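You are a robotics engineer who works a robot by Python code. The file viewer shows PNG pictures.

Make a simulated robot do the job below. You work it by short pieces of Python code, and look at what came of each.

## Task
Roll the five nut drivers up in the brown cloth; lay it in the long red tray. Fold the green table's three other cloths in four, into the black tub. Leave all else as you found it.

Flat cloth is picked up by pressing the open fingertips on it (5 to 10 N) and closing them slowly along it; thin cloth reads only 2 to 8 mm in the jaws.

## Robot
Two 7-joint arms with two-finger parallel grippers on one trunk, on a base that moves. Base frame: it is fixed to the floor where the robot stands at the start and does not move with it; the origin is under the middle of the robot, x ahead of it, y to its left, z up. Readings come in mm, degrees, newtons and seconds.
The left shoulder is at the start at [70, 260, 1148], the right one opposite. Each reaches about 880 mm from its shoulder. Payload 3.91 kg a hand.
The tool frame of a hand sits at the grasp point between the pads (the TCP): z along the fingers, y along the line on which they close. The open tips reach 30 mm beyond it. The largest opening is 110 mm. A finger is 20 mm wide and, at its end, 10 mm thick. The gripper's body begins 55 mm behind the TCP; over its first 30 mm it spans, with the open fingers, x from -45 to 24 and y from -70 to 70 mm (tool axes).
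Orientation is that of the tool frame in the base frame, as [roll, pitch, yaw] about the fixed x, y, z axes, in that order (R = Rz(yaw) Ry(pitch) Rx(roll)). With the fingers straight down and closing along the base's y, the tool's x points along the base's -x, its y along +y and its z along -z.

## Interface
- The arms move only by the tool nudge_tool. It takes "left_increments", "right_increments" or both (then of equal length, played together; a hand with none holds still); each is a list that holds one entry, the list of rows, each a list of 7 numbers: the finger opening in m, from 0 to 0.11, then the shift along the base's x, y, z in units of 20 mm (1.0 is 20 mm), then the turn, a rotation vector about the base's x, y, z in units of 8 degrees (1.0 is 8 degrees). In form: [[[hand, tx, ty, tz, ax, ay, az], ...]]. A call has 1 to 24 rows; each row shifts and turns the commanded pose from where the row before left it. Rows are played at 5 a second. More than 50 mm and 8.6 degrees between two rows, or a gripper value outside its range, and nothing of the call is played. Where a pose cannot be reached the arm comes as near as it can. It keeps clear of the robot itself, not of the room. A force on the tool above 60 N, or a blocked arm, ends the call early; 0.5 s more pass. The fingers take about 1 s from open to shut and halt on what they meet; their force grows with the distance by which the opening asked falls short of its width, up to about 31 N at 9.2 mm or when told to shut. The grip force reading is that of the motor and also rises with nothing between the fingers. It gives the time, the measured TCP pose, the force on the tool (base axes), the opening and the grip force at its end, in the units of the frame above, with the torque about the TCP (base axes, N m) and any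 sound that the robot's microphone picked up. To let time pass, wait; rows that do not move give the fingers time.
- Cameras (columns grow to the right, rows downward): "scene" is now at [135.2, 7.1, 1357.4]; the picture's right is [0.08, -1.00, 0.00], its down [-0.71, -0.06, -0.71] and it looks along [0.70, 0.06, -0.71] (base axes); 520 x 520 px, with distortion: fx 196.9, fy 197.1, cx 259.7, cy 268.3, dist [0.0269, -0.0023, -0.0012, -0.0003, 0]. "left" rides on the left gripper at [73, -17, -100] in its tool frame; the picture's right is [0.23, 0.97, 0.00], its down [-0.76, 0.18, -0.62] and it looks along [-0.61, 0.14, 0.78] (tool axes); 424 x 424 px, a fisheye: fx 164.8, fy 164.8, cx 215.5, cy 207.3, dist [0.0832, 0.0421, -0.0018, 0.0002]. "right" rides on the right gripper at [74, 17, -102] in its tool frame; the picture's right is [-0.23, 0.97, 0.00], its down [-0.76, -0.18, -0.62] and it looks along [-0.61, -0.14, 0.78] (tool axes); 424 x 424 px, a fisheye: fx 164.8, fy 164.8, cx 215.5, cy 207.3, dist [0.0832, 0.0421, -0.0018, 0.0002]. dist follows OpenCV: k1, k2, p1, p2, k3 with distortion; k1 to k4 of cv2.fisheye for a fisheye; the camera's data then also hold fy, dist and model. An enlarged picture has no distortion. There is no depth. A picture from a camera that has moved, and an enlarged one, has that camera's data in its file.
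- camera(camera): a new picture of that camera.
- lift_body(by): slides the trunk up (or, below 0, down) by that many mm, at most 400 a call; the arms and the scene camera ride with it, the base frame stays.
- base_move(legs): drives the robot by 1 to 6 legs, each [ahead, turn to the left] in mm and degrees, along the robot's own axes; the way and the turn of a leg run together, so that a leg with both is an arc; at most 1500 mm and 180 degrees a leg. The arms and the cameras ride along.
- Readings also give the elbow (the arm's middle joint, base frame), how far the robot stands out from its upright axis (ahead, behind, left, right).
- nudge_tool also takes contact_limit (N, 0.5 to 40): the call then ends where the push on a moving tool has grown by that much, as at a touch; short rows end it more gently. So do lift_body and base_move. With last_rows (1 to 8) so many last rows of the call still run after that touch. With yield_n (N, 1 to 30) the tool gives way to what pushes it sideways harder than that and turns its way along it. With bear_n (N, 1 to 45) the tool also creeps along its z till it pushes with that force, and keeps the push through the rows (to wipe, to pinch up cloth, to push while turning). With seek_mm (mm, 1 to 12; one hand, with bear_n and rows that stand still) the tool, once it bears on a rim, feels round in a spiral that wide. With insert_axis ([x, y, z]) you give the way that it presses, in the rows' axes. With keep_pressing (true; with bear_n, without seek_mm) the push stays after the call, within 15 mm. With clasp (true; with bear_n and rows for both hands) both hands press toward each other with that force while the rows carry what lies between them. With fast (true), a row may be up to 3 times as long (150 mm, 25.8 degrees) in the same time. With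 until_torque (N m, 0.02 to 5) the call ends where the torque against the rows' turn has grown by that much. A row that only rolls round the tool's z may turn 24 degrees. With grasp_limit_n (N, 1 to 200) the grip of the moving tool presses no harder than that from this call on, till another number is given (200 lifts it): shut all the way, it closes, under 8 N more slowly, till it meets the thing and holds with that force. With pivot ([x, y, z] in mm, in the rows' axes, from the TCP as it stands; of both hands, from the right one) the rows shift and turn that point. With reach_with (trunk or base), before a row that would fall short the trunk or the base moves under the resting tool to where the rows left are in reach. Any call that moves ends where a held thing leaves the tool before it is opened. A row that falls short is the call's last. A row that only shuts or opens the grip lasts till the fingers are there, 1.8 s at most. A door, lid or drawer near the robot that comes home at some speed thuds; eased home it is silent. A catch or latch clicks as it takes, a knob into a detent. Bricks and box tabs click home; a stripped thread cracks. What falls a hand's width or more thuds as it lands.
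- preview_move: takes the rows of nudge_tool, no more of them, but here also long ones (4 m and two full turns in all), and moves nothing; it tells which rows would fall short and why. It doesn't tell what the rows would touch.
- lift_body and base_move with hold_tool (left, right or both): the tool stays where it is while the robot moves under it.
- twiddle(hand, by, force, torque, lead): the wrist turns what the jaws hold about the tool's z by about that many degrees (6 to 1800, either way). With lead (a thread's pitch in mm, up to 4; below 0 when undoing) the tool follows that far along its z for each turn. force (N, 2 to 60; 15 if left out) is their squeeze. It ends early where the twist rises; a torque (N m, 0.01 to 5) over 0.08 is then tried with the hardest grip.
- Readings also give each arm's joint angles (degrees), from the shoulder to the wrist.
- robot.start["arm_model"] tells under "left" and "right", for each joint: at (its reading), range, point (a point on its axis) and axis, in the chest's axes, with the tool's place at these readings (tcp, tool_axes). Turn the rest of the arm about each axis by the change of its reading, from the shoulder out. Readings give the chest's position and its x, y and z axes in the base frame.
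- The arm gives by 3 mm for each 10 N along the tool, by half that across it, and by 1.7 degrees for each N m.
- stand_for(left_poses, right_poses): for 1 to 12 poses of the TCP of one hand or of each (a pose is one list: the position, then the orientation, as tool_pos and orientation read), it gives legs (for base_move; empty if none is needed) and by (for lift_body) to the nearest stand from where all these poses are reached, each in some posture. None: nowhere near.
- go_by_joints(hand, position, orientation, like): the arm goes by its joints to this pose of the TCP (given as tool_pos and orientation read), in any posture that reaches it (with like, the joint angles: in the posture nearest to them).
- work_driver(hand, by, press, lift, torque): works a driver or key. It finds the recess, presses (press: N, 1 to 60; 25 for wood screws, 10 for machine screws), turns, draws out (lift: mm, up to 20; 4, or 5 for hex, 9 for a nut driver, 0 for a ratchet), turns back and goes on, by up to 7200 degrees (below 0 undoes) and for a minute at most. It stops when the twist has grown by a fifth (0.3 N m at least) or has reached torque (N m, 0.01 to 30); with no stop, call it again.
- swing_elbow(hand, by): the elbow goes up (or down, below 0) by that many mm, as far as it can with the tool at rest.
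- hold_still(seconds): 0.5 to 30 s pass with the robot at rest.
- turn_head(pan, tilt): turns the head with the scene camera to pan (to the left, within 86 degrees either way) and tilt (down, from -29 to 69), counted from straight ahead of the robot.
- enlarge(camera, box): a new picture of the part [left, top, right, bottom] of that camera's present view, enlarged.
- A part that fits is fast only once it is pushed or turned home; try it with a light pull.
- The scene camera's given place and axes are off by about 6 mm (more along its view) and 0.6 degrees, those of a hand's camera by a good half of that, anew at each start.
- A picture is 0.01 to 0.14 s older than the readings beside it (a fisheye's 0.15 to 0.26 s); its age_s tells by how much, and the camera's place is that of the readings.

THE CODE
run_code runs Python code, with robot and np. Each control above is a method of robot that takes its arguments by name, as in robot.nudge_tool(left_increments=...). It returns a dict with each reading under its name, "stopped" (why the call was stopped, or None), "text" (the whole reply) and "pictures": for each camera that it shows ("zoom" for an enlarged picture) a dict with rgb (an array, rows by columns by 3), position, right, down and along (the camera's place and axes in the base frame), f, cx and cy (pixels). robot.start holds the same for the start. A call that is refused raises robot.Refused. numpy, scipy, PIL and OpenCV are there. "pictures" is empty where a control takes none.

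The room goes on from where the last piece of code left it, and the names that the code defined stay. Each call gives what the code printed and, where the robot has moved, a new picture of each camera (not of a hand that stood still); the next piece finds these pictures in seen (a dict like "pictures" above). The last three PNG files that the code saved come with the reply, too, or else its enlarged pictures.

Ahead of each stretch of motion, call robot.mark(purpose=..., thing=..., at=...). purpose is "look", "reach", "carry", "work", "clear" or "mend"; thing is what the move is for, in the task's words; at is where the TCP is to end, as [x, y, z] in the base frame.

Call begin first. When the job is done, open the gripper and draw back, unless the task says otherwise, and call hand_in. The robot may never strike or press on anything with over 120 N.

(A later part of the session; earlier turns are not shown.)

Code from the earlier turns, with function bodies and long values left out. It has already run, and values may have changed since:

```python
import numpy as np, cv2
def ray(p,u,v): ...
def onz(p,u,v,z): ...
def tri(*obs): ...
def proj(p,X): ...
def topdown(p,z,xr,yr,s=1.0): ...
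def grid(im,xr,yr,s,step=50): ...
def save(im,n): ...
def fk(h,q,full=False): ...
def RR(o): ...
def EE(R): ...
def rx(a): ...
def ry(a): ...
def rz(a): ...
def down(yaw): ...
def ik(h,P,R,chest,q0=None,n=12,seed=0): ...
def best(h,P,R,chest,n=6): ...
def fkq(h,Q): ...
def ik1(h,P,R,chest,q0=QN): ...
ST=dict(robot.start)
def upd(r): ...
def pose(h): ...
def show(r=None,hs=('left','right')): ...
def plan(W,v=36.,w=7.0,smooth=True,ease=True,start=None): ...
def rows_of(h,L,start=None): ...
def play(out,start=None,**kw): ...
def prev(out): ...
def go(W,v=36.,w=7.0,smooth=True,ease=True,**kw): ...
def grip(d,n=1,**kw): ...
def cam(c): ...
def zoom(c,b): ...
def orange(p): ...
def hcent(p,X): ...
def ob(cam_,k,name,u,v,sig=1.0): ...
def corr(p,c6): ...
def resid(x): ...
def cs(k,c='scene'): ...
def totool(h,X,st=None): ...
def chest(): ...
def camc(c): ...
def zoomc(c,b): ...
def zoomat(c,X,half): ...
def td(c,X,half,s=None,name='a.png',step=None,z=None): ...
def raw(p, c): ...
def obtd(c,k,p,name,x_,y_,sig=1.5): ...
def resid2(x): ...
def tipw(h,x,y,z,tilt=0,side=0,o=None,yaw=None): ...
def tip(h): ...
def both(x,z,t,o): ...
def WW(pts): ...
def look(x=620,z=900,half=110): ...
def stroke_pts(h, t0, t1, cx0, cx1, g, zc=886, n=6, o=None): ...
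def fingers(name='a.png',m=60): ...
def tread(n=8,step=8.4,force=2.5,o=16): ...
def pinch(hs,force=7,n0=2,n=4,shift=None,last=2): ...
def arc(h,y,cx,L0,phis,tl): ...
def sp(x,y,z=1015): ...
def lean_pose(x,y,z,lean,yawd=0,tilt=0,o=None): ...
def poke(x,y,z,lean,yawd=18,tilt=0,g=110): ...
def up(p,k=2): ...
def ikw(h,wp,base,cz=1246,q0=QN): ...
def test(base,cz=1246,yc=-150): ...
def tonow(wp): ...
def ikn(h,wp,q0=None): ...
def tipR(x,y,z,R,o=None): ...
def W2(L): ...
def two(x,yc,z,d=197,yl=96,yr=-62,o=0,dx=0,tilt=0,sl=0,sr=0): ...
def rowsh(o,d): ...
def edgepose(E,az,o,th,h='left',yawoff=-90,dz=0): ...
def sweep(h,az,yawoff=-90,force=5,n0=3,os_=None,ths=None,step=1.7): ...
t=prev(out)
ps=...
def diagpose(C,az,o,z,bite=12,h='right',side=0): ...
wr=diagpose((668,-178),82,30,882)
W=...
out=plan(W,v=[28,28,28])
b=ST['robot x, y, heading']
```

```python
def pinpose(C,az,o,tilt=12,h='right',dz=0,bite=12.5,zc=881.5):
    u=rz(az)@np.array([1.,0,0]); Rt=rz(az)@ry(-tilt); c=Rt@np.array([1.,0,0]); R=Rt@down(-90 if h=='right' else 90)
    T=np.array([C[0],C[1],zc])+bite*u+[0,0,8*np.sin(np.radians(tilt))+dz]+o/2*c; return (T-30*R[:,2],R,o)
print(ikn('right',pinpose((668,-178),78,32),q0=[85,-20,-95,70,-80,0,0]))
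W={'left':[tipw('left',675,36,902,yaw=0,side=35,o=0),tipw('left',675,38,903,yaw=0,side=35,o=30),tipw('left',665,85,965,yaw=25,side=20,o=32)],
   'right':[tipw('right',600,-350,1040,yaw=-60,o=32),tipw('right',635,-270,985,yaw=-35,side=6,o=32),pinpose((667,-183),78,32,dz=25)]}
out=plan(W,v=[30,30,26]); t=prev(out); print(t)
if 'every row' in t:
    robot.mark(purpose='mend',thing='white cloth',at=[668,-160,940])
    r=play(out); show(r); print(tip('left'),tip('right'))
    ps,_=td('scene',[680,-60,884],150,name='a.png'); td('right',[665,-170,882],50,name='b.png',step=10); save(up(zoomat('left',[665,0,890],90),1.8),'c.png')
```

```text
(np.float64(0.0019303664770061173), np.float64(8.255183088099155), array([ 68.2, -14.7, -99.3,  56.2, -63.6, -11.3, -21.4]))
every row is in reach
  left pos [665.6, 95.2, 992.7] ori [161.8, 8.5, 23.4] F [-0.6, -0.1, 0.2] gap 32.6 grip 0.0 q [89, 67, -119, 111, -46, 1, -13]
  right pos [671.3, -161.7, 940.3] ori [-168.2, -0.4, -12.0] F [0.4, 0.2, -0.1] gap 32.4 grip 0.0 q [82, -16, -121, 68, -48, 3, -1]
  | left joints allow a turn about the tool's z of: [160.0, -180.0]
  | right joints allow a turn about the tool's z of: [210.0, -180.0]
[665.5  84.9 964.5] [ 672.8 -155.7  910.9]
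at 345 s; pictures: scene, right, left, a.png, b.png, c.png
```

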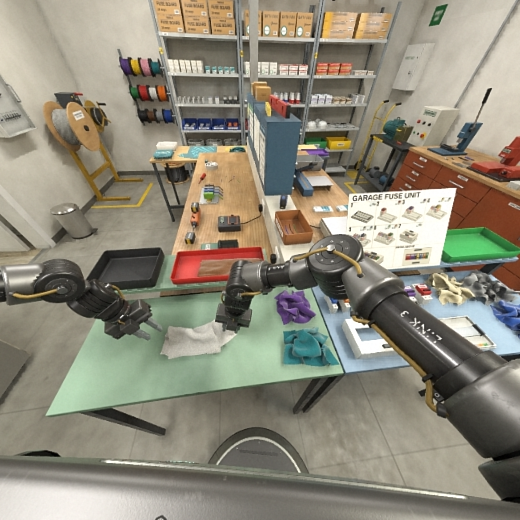

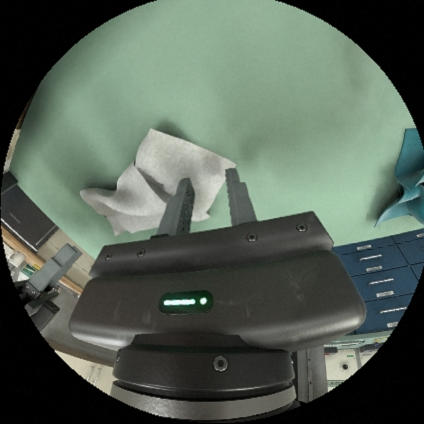

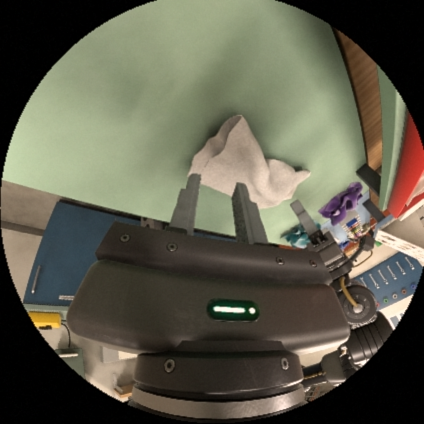

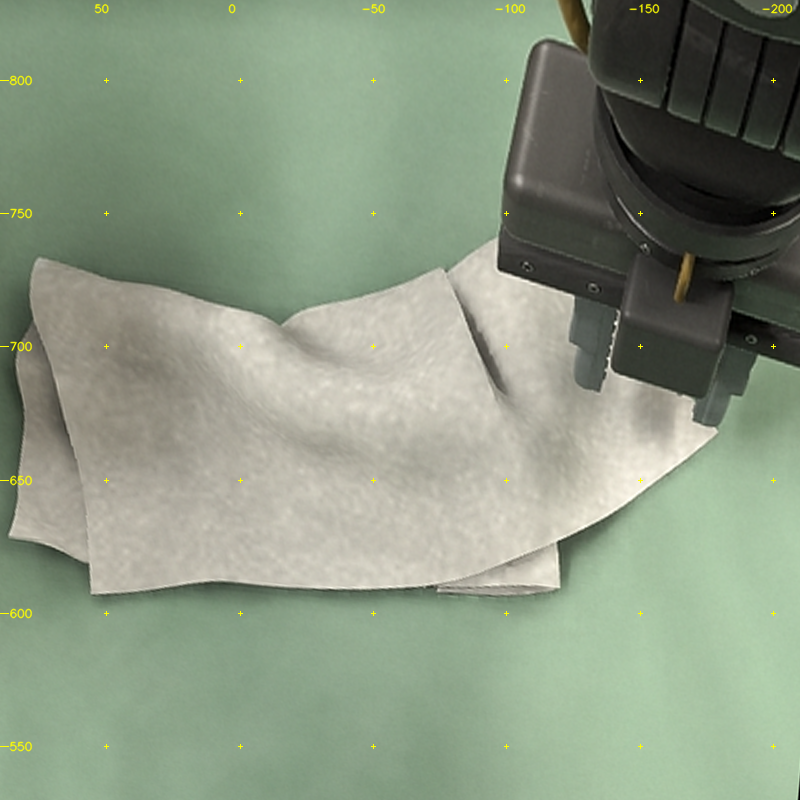

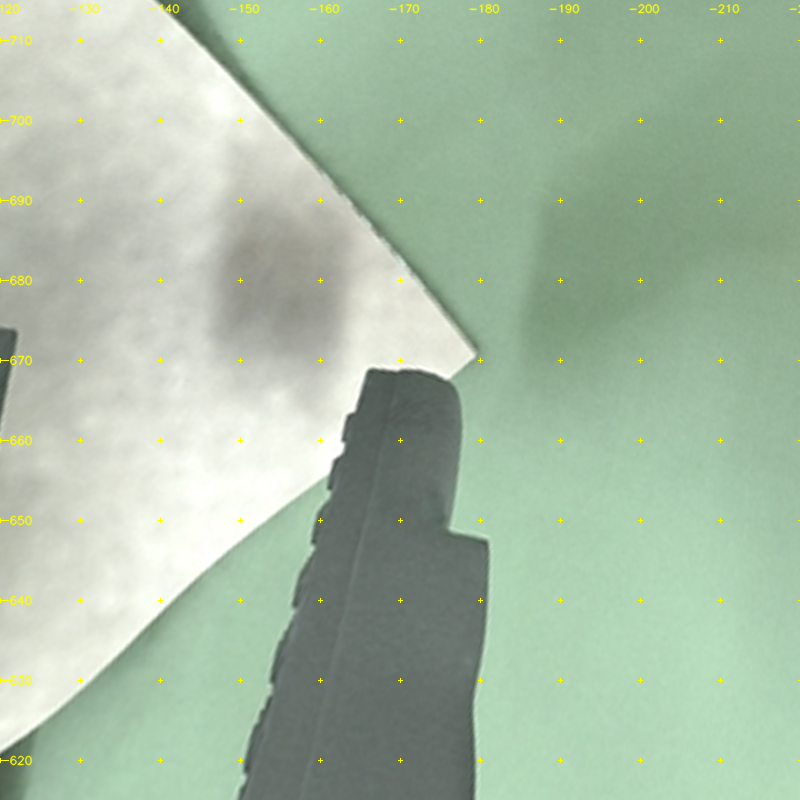

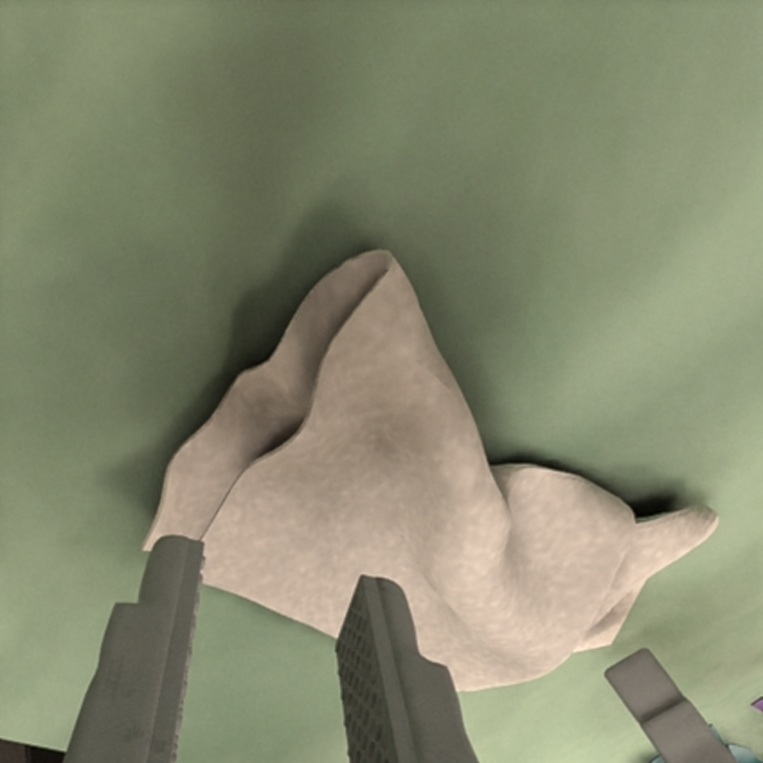

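```python
robot.mark(purpose='mend',thing='white cloth',at=[630,-200,916])
W={'right':[pinpose((670.5,-179.5),84,32,dz=2.0,bite=14)],'left':[tipw('left',640,55,955,yaw=40,side=8,o=32)]}
r=go(W,v=[16],w=7); show(r)
p,R=pose('right'); s=pinpose((670.5,-179.5),84,32,bite=14); e=pinpose((608,-222),55,32,bite=14)
out=plan({'right':[(p+e[0]-s[0],e[1],32)]},v=13,w=6); out['right']=[(p,R,32)]*2+out['right']
r=play(out,bear_n=4); show(r,('right',)); print(tip('right'))
ps,_=td('scene',[660,-90,884],150,name='a.png'); pr,ir=td('right',[625,-205,882],50,name=None,step=10,s=7); pl,il=td('left',[620,20,883],60,name=None,step=10,s=700/120); save(np.hstack([il,ir]),'b.png')
```

```text
left pos [639.1, 59.8, 984.7] ori [173.6, 5.0, 39.7] F [-0.4, -0.1, 0.4] gap 32.6 grip 0.0 q [88, 56, -119, 120, -55, -12, 19]
  right pos [672.4, -155.6, 917.7] ori [-168.4, 0.1, -5.9] F [0.3, 0.1, 0.3] gap 32.4 grip 0.0 q [78, -18, -121, 60, -48, 6, -11]
  | left joints allow a turn about the tool's z of: [190.0, -150.0]
  | right joints allow a turn about the tool's z of: [230.0, -170.0]
  right pos [622.8, -199.7, 915.8] ori [-167.7, -0.2, -34.9] F [2.1, 2.0, 11.5] gap 31.2 grip 0.1 q [75, -7, -113, 83, -55, -16, 21]
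  | right joints allow a turn about the tool's z of: [170.0, -210.0]
[ 626.5 -194.5  886.5]
at 349 s; pictures: scene, right, left, a.png, b.png
```

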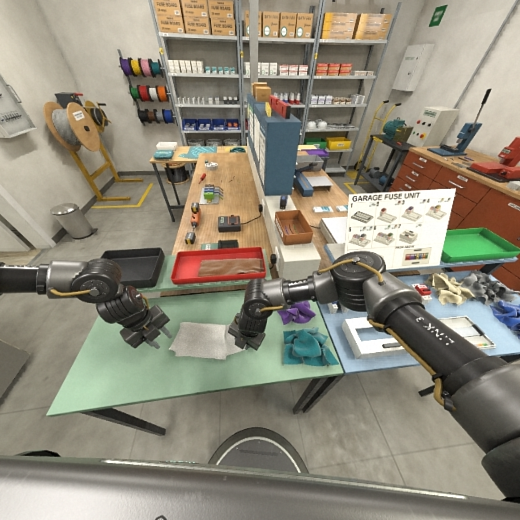

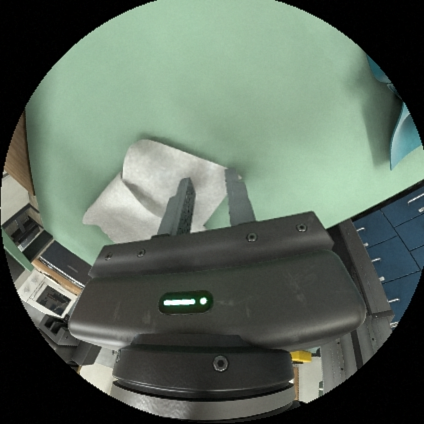

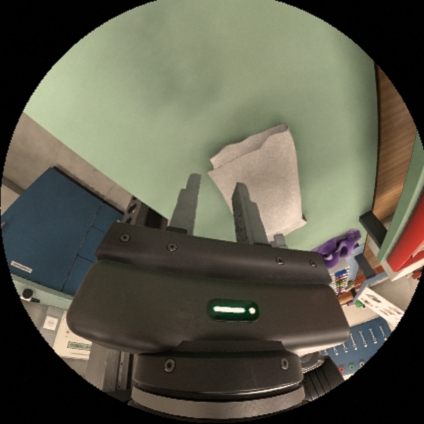

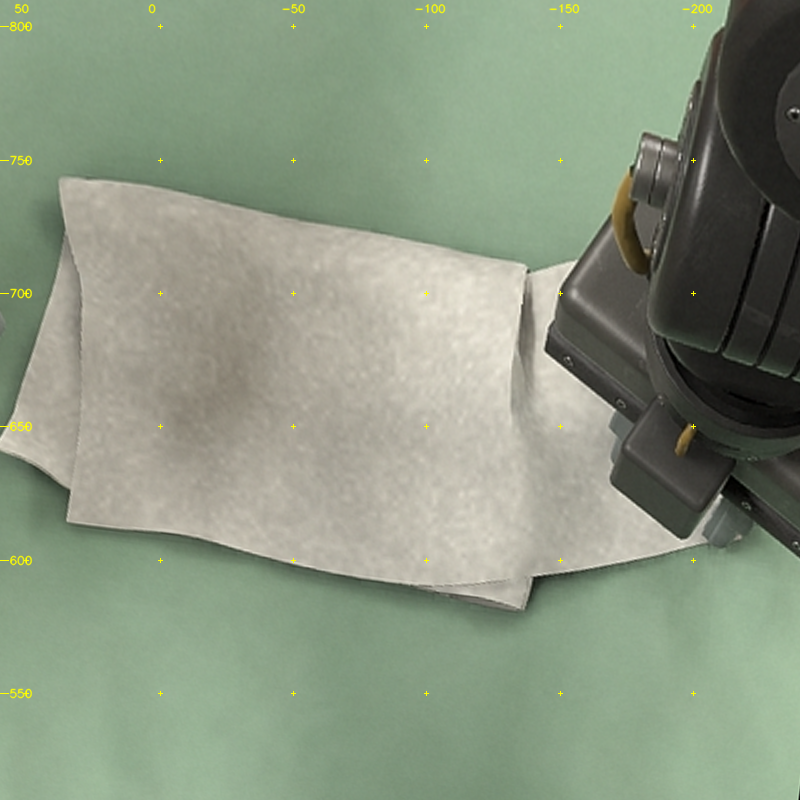

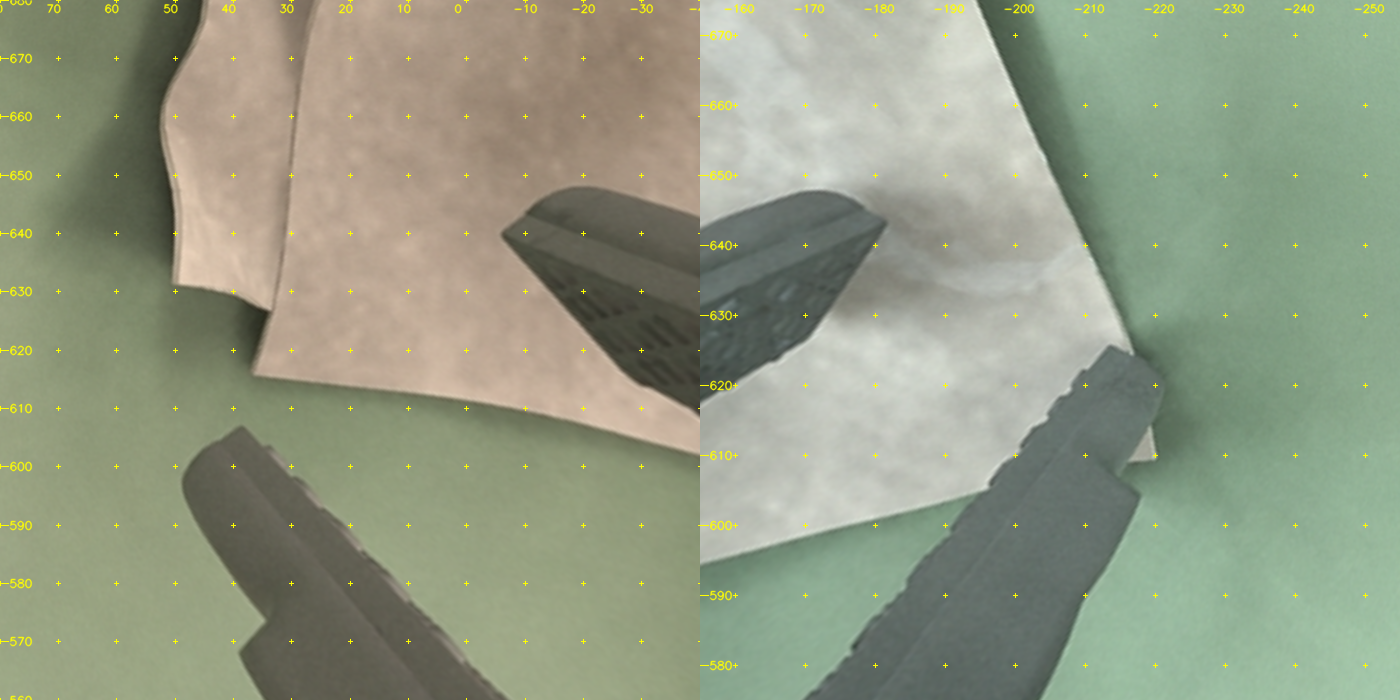

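```python
Ac=(609.5,-220); Dc=(616,36.5)
Lr=[pinpose(Ac,57,32,tilt=12,bite=13,dz=0.3)]*3+[pinpose(Ac,59,33,tilt=8,bite=13,dz=0.2),pinpose(Ac,61,34,tilt=4,bite=13,dz=0.2),diagpose(Ac,62,34,882.0,bite=13),diagpose(Ac,62,34,882.0,bite=13)]
o2=plan({'left':[diagpose(Dc,-52,34,905,h='left'),diagpose(Dc,-52,34,883.5,h='left')]},v=[22,12])
print(len(o2['left']))
n=len(o2['left']); Lr=[Lr[0]]*max(n-len(Lr),0)+Lr[-n:]
out={'left':o2['left'],'right':Lr}; t=prev(out); print(t)
if 'every row' in t:
    robot.mark(purpose='reach',thing='white cloth',at=[634,14,913])
    r=play(out); show(r); print(tip('left'),tip('right')); fingers('a.png',60)
    ul=rz(-52)@np.array([1.,0,0]); ur=rz(62)@np.array([1.,0,0])
    r=pinch(['left','right'],force=7,n0=2,n=6,shift={'left':list(10*ul),'right':list(10*ur)}); show(r); fingers('b.png',60)
```

```text
6
every row is in reach
  left pos [633.9, 12.1, 913.9] ori [-179.8, -0.3, 38.3] F [-0.5, 0.2, 0.8] gap 32.6 grip 0.2 q [80, 40, -122, 111, -56, -20, 27]
  right pos [622.6, -194.4, 911.5] ori [-179.9, 0.0, -28.1] F [2.2, 1.1, 10.1] gap 34.3 grip 0.1 q [76, -17, -116, 69, -64, -4, 15]
  | left joints allow a turn about the tool's z of: [200.0, -150.0]
  | right joints allow a turn about the tool's z of: [170.0, -200.0]
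[634.   12.3 883.9] [ 622.6 -194.4  881.5]
  left pos [639.4, 4.9, 912.8] ori [180.0, -0.2, 38.1] F [-1.9, 1.2, 7.3] gap 2.2 grip 28.1 q [80, 39, -121, 110, -56, -19, 27]
  right pos [626.1, -186.3, 911.5] ori [179.9, 0.1, -28.3] F [0.4, -1.2, 6.5] gap 2.2 grip 30.7 q [76, -18, -117, 66, -64, -2, 14]
  | left joints allow a turn about the tool's z of: [200.0, -150.0]
  | right joints allow a turn about the tool's z of: [170.0, -190.0]
at 353 s; pictures: scene, right, left, a.png, b.png
```

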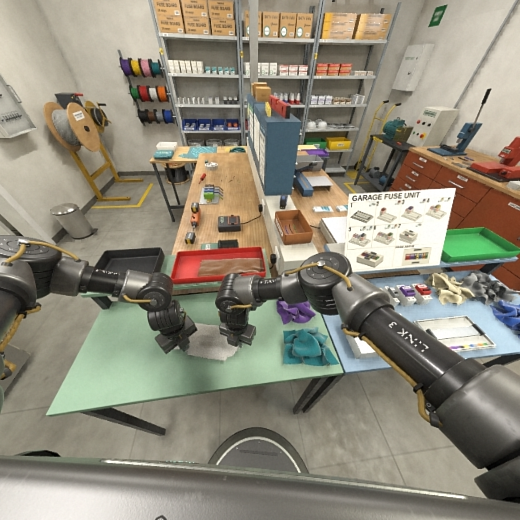

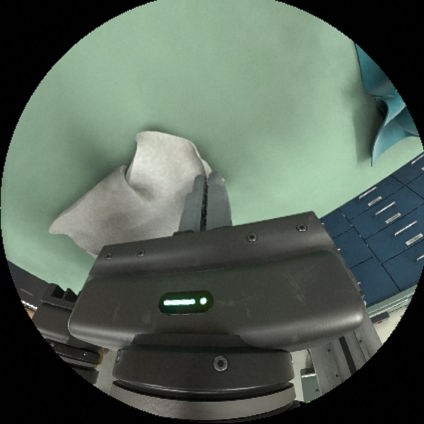

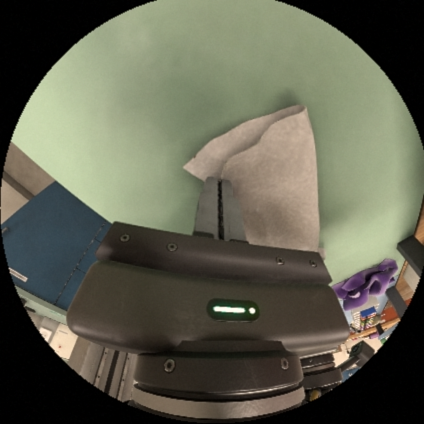

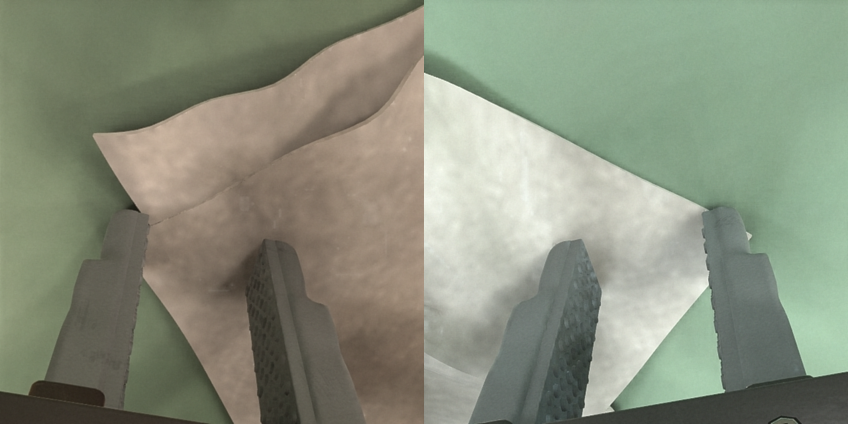

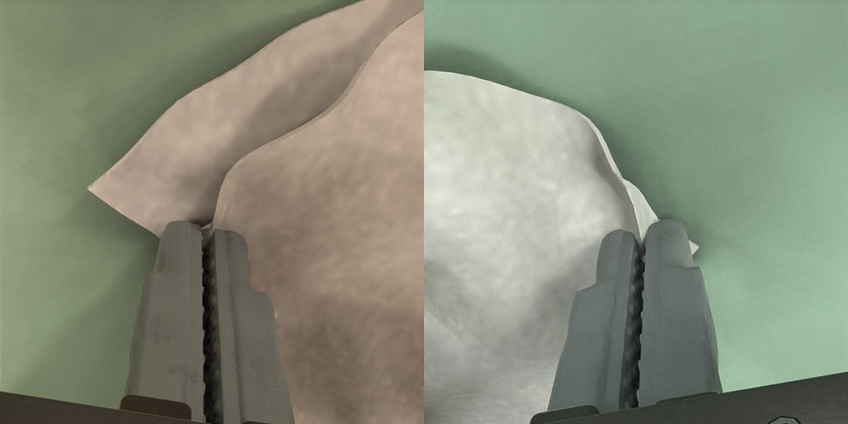

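```python
W=W2([(tipw('left',639,3,905,yaw=40,o=0),tipw('right',627,-185,905,yaw=-30,o=0)),two(640,-125,1010,d=187,yl=52,yr=-48,sl=8,sr=8),two(612,-172,1135,d=188,yl=62,yr=-62,sl=14,sr=15)])
out=plan(W,v=[16,32,32]); t=prev(out); print(t)
if 'every row' in t:
    robot.mark(purpose='work',thing='white cloth',at=[612,-71,1164])
    r=play(out); show(r); print(tip('left'),tip('right'))
    ps=zoomat('scene',[612,-172,1020],150); save(up(ps,1.7),'a.png'); fingers('b.png',100)
```

```text
every row is in reach
  left pos [613.2, -70.3, 1162.0] ori [173.7, 12.5, 61.3] F [-0.4, 0.3, 0.3] gap 1.7 grip 25.9 q [108, 43, -104, 136, -65, 4, 76]
  right pos [613.2, -272.9, 1161.3] ori [-172.7, 13.1, -61.1] F [0.7, 0.2, 0.1] gap 2.2 grip 30.9 q [100, 10, -94, 109, -68, 8, 61]
  | left joints allow a turn about the tool's z of: [250.0, -90.0]
  | right joints allow a turn about the tool's z of: [110.0, -240.0]
[ 613.   -77.5 1132.9] [ 613.3 -265.2 1132.3]
at 356 s; pictures: scene, right, left, a.png, b.png
```

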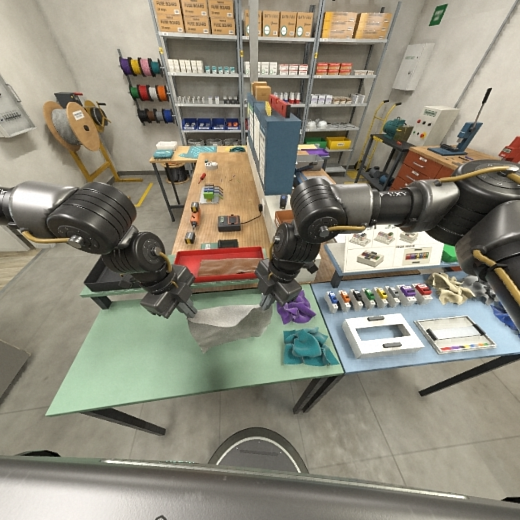

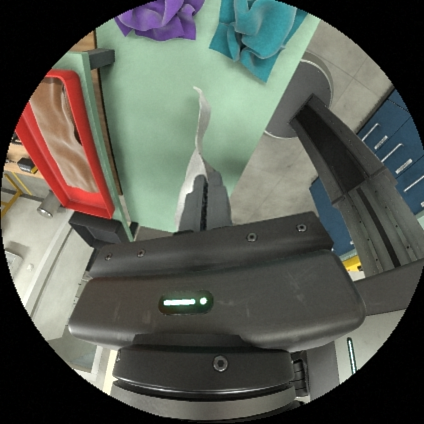

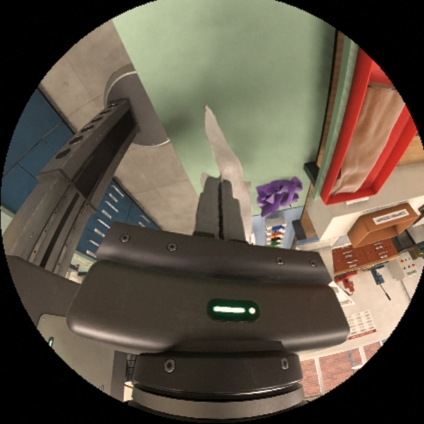

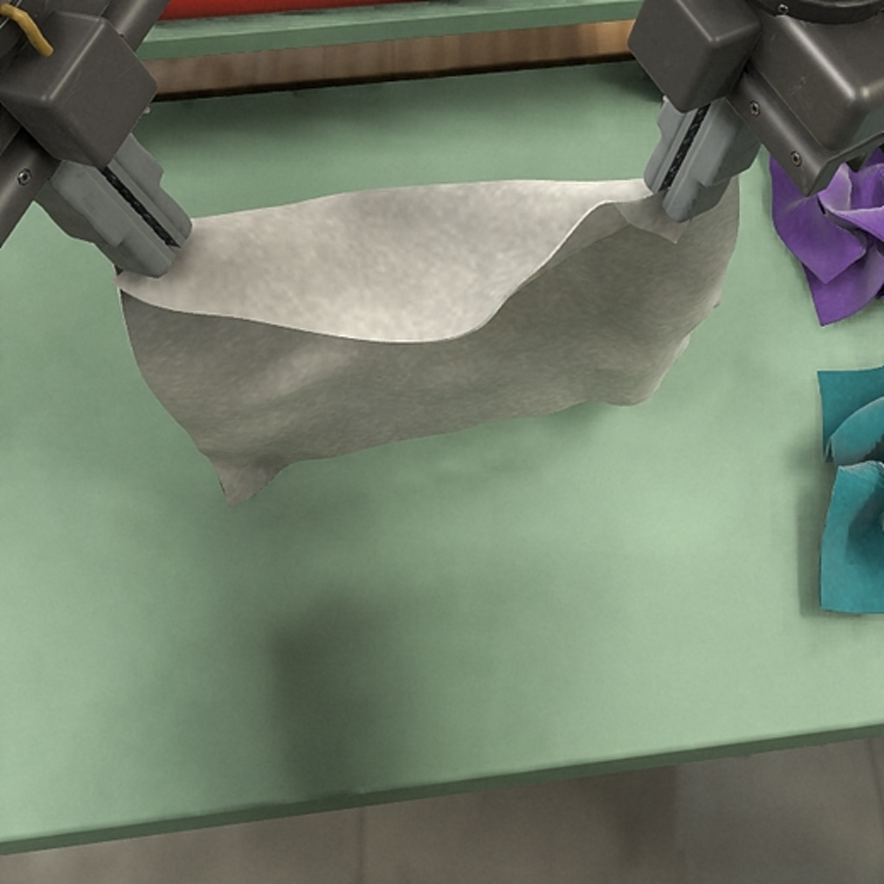

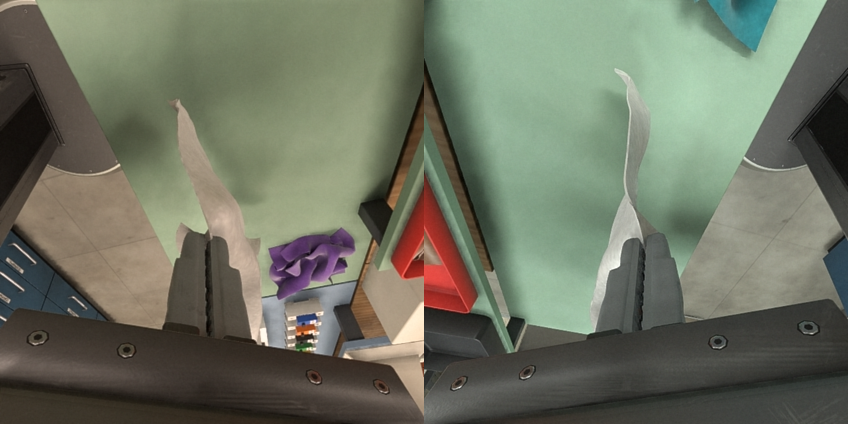

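```python
p2=zoomat('scene',[630,-280,960],70); zr=zoomc('right',[165,70,245,150]); zl=zoomc('left',[180,90,260,170])
save(up(p2,1.6),'a.png'); save(np.hstack([up(zl,1.7),up(zr,1.7)]),'b.png')
```

```text
at 358 s; pictures: a.png, b.png
```

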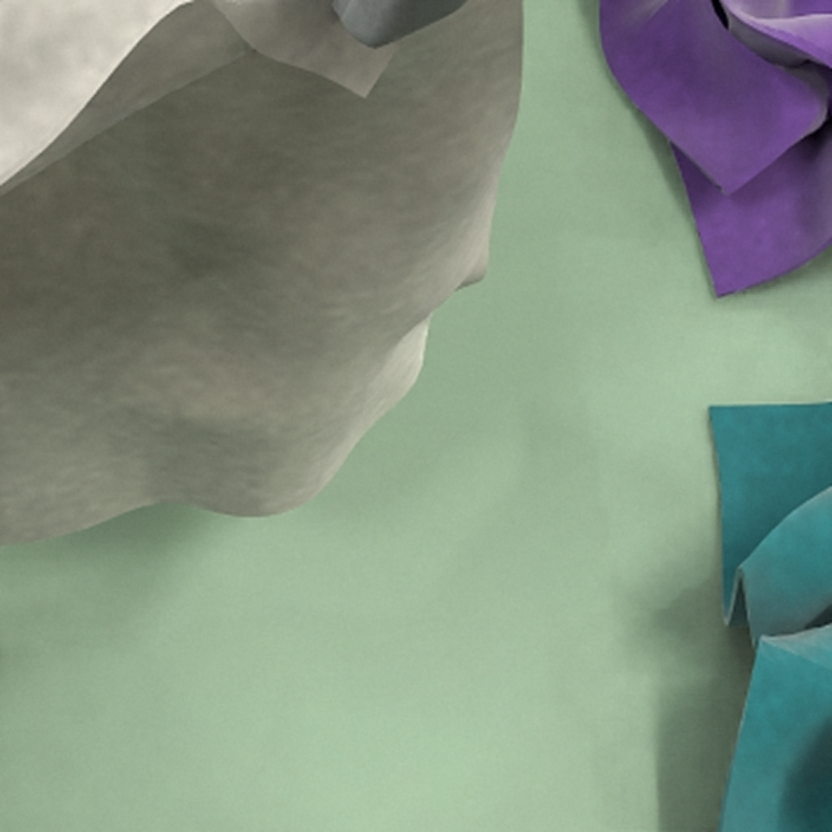

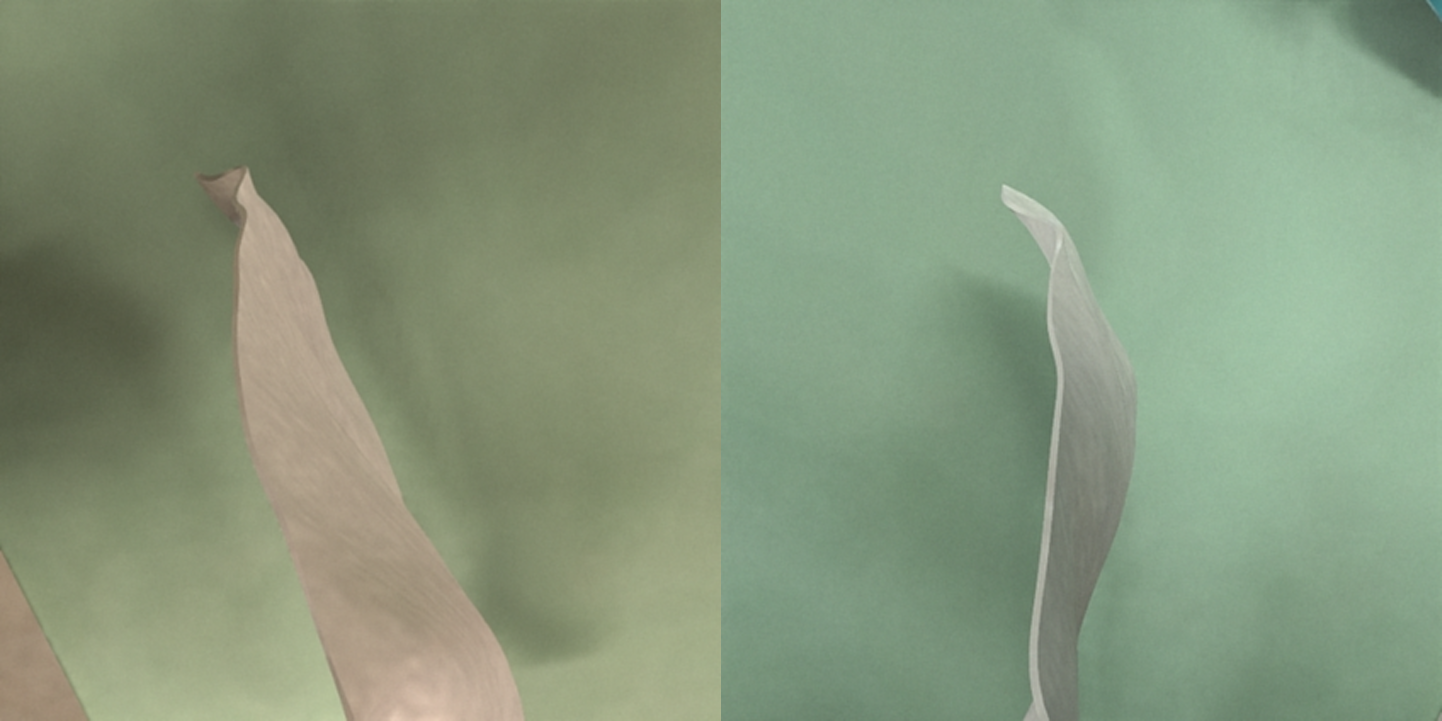

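```python
def two2(x,yc,z,dz=0,**k):
    a,b=two(x,yc,z,**k); return (a[0]-[0,0,dz/2],a[1],a[2]),(b[0]+[0,0,dz/2],b[1],b[2])
W=W2([two2(618,-170,1118,22,d=191,yl=62,yr=-62,sl=12,sr=15),two2(655,-170,1097,26,d=191,yl=60,yr=-60,sl=10,sr=14),two2(705,-172,1052,14,d=192,yl=58,yr=-58,sl=8,sr=12),two2(745,-174,965,0,d=192,yl=56,yr=-56,sl=6,sr=12,tilt=-6)])
out=plan(W,v=20); t=prev(out); print(t)
if 'every row' in t:
    robot.mark(purpose='work',thing='white cloth',at=[742,-75,995])
    r=play(out); show(r); print(tip('left'),tip('right'))
    ps,_=td('scene',[680,-175,884],160,name='a.png'); save(up(ps,1.6),'b.png'); fingers('c.png',120)
```

```text
every row is in reach
  left pos [741.6, -75.2, 994.0] ori [171.6, 1.7, 55.5] F [-0.7, 0.0, 0.6] gap 1.7 grip 26.0 q [89, 32, -115, 100, -57, -9, 43]
  right pos [742.0, -277.4, 993.4] ori [-168.2, 6.3, -54.6] F [0.4, 0.2, -0.1] gap 1.9 grip 30.8 q [85, 0, -110, 69, -55, 3, 26]
  | left joints allow a turn about the tool's z of: [220.0, -130.0]
  | right joints allow a turn about the tool's z of: [160.0, -220.0]
[744.7 -78.4 964.3] [ 745.1 -271.2  964.2]
at 362 s; pictures: scene, right, left, a.png, b.png, c.png
```

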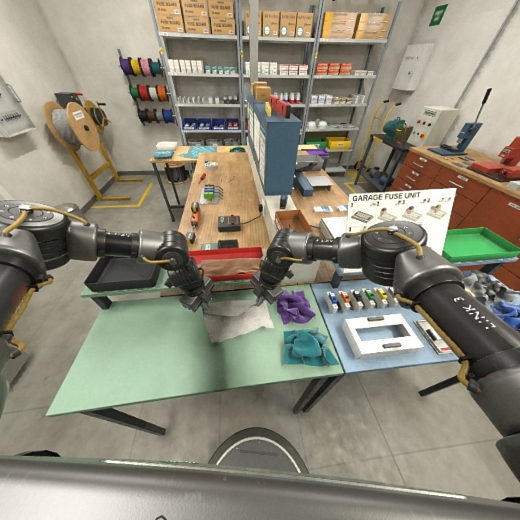

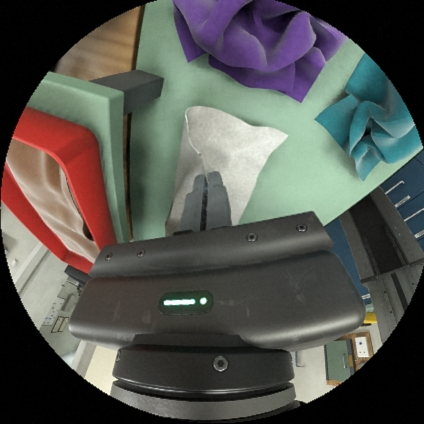

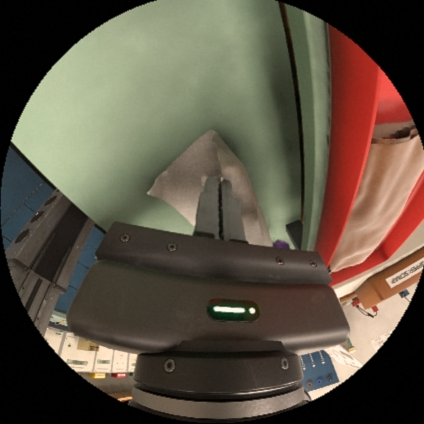

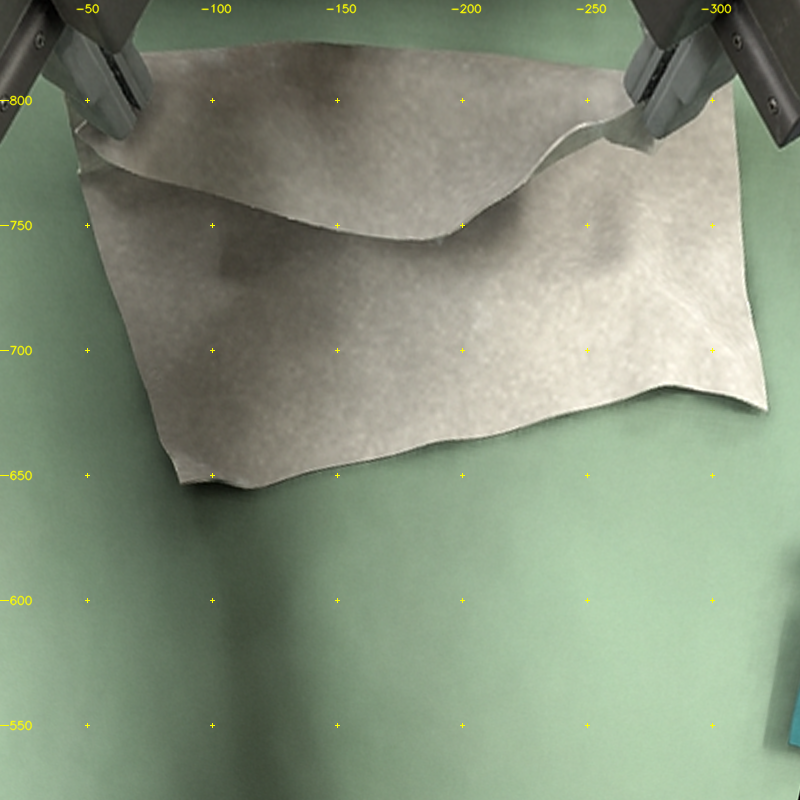

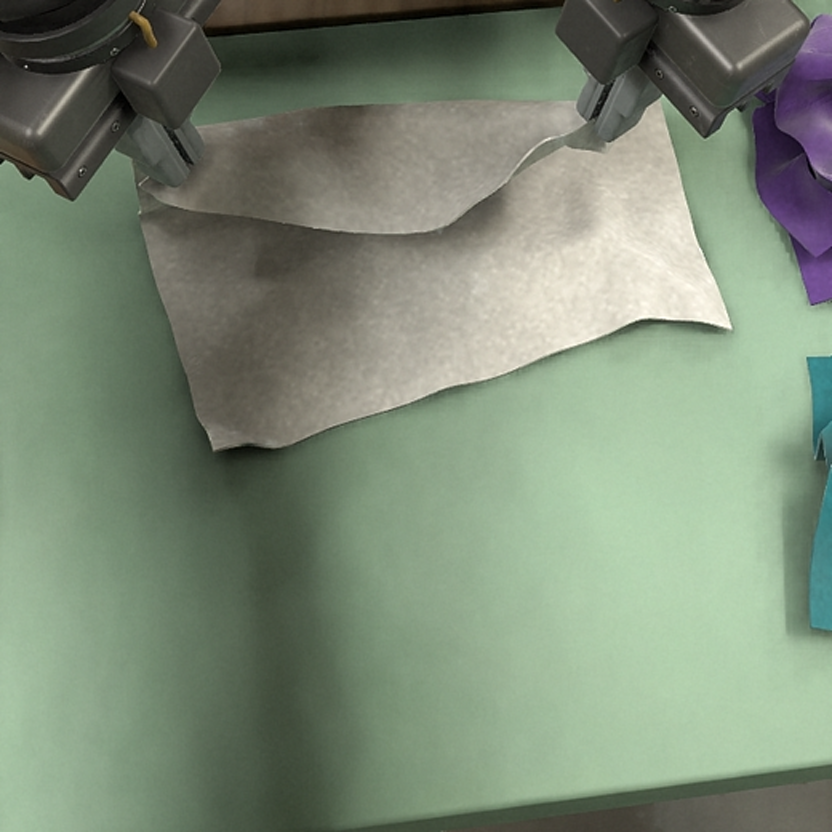

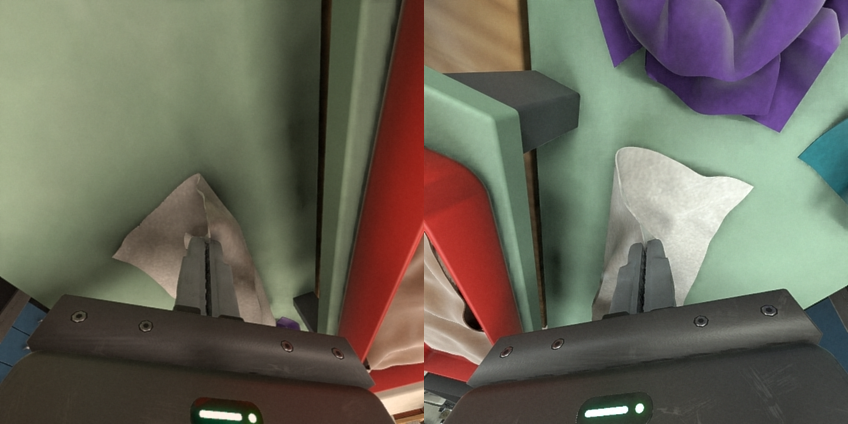

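```python
def frame(M,psi,a,hw,z,lean=0,o=0,dy=0):
    e1=rz(psi)@np.array([1.,0,0]); e2=rz(psi)@np.array([0,1.,0]); M=np.array([M[0],M[1],z],float); out=[]
    for h,sg in(('left',1),('right',-1)):
        P=M+a*e1+sg*hw*e2; R=rz(psi)@rx(-sg*lean)@down(sg*(45+dy)); out.append((P-30*R[:,2],R,o))
    return tuple(out)
M=(663,-206)
W=W2([frame(M,6,68,95,958,lean=6,dy=7),frame(M,9,42,94.5,930,lean=2,dy=3),frame(M,10,33,94,896)])
out=plan(W,v=16); t=prev(out); print(t)
if 'every row' in t:
    robot.mark(purpose='work',thing='white cloth',at=[679,-108,926])
    r=play(out); show(r); print(tip('left'),tip('right'))
    ps,_=td('scene',[700,-200,884],150,name='a.png')
    pl,il=td('left',[690,-100,882],70,name=None,s=5); pr,ir=td('right',[720,-300,882],70,name=None,s=5); save(np.hstack([il,ir]),'b.png')
```

```text
every row is in reach
  left pos [679.8, -108.0, 926.7] ori [179.7, -0.3, 55.2] F [-0.4, 0.2, 0.6] gap 1.7 grip 26.0 q [82, 22, -118, 98, -59, -11, 51]
  right pos [711.2, -292.5, 926.9] ori [-179.7, 0.2, -34.9] F [0.2, 0.3, 0.0] gap 2.2 grip 31.0 q [82, -10, -124, 61, -57, 8, 9]
  | left joints allow a turn about the tool's z of: [230.0, -130.0]
  | right joints allow a turn about the tool's z of: [190.0, -200.0]
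[ 680.  -108.   896.7] [ 711.2 -292.3  896.9]
at 364 s; pictures: scene, right, left, a.png, b.png
```

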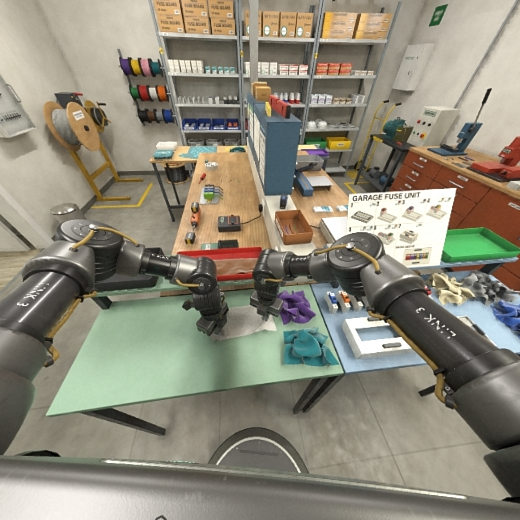

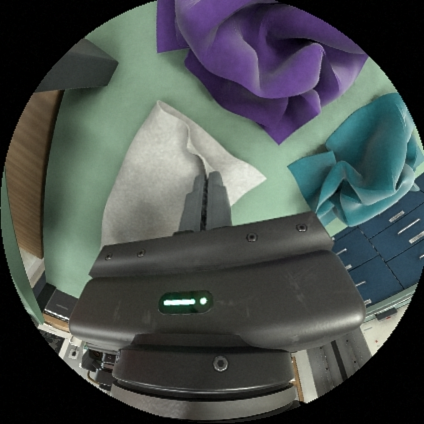

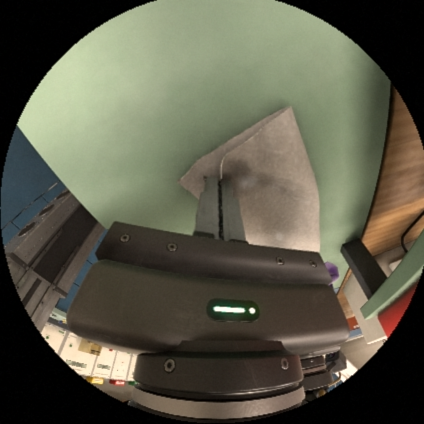

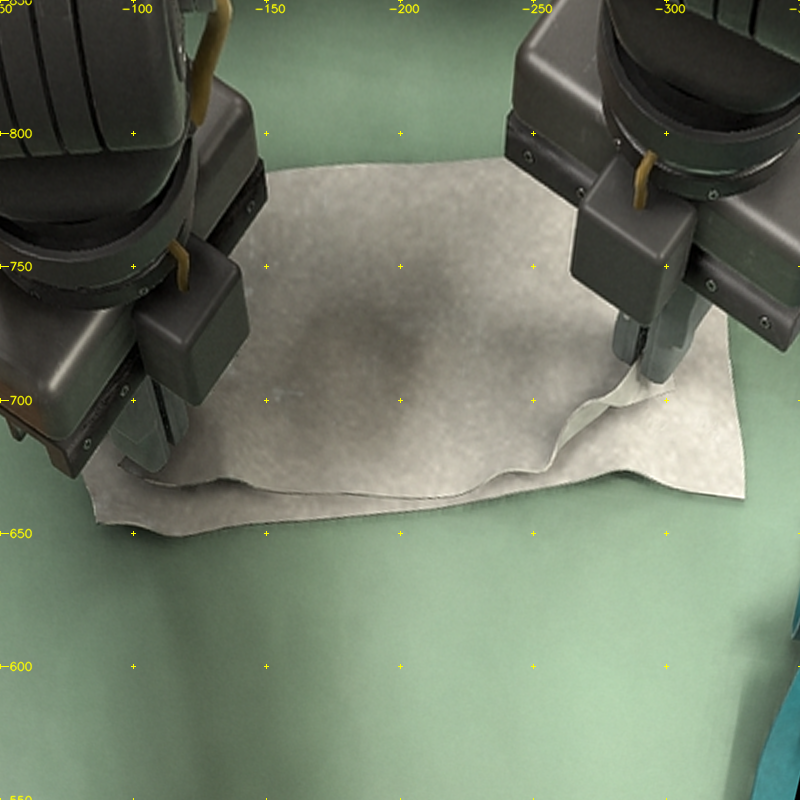

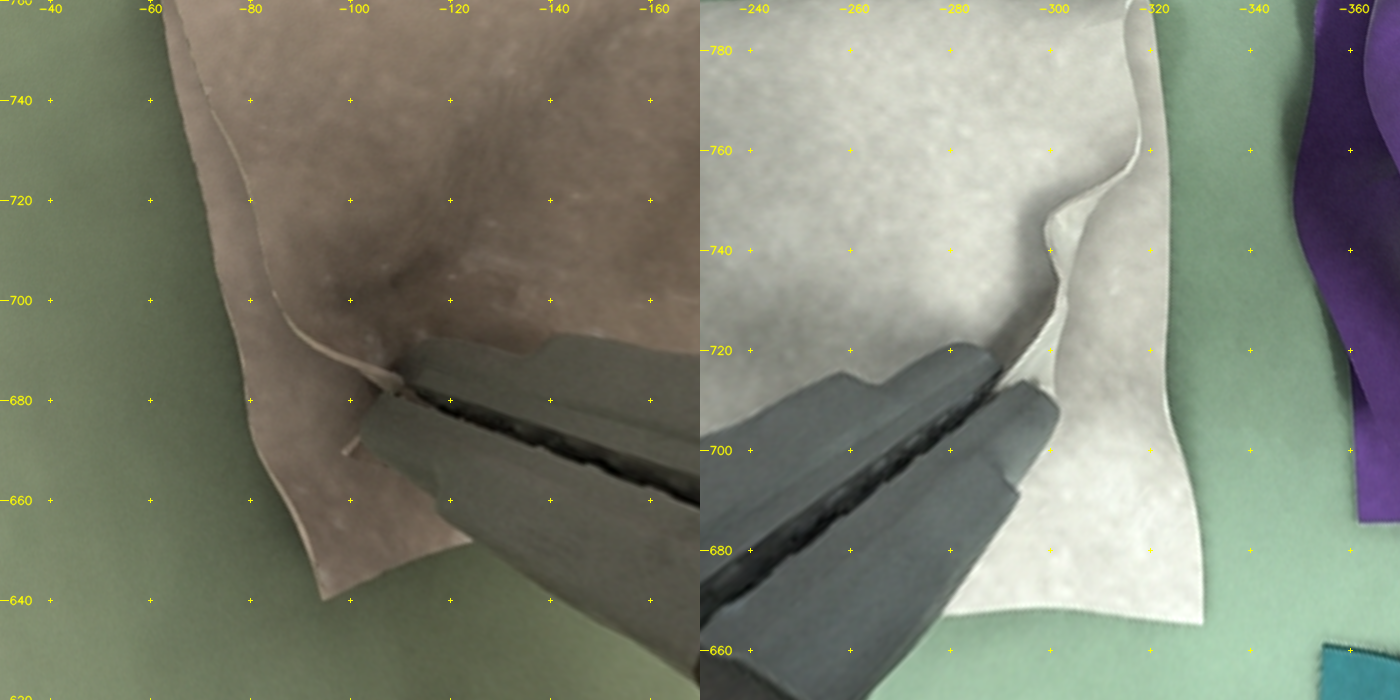

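```python
W={'left':[tipw('left',680,-107,885,yaw=51,o=0)],'right':[tipw('right',702,-295,885,yaw=-39,o=0)]}
r=go(W,v=9)
pL,RL=pose('left'); pR,RR_=pose('right')
out=plan({'left':[(pL+[-42,12,0],rz(-5)@RL,0)],'right':[(pR+[-60,11,0],rz(-5)@RR_,0)]},v=14)
out['left']=[(pL,RL,0)]*2+out['left']; out['right']=[(pR,RR_,0)]*2+out['right']
r=play(out,bear_n=4); show(r); print(tip('left'),tip('right'))
ps,_=td('scene',[670,-190,884],150,name='a.png')
pl,il=td('left',[655,-90,882],70,name=None,s=5); pr,ir=td('right',[660,-290,882],70,name=None,s=5); save(np.hstack([il,ir]),'b.png')
```

```text
left pos [637.2, -95.1, 913.2] ori [-180.0, 0.0, 45.8] F [0.5, -0.1, 3.9] gap 1.4 grip 25.5 q [80, 23, -120, 105, -58, -17, 46]
  right pos [642.9, -283.6, 912.4] ori [179.7, 0.2, -44.1] F [1.8, 0.5, 5.1] gap 2.2 grip 31.1 q [79, -5, -119, 77, -60, -3, 27]
  | left joints allow a turn about the tool's z of: [220.0, -130.0]
  | right joints allow a turn about the tool's z of: [160.0, -210.0]
[637.2 -95.1 883.2] [ 642.7 -283.6  882.4]
at 367 s; pictures: scene, right, left, a.png, b.png
```

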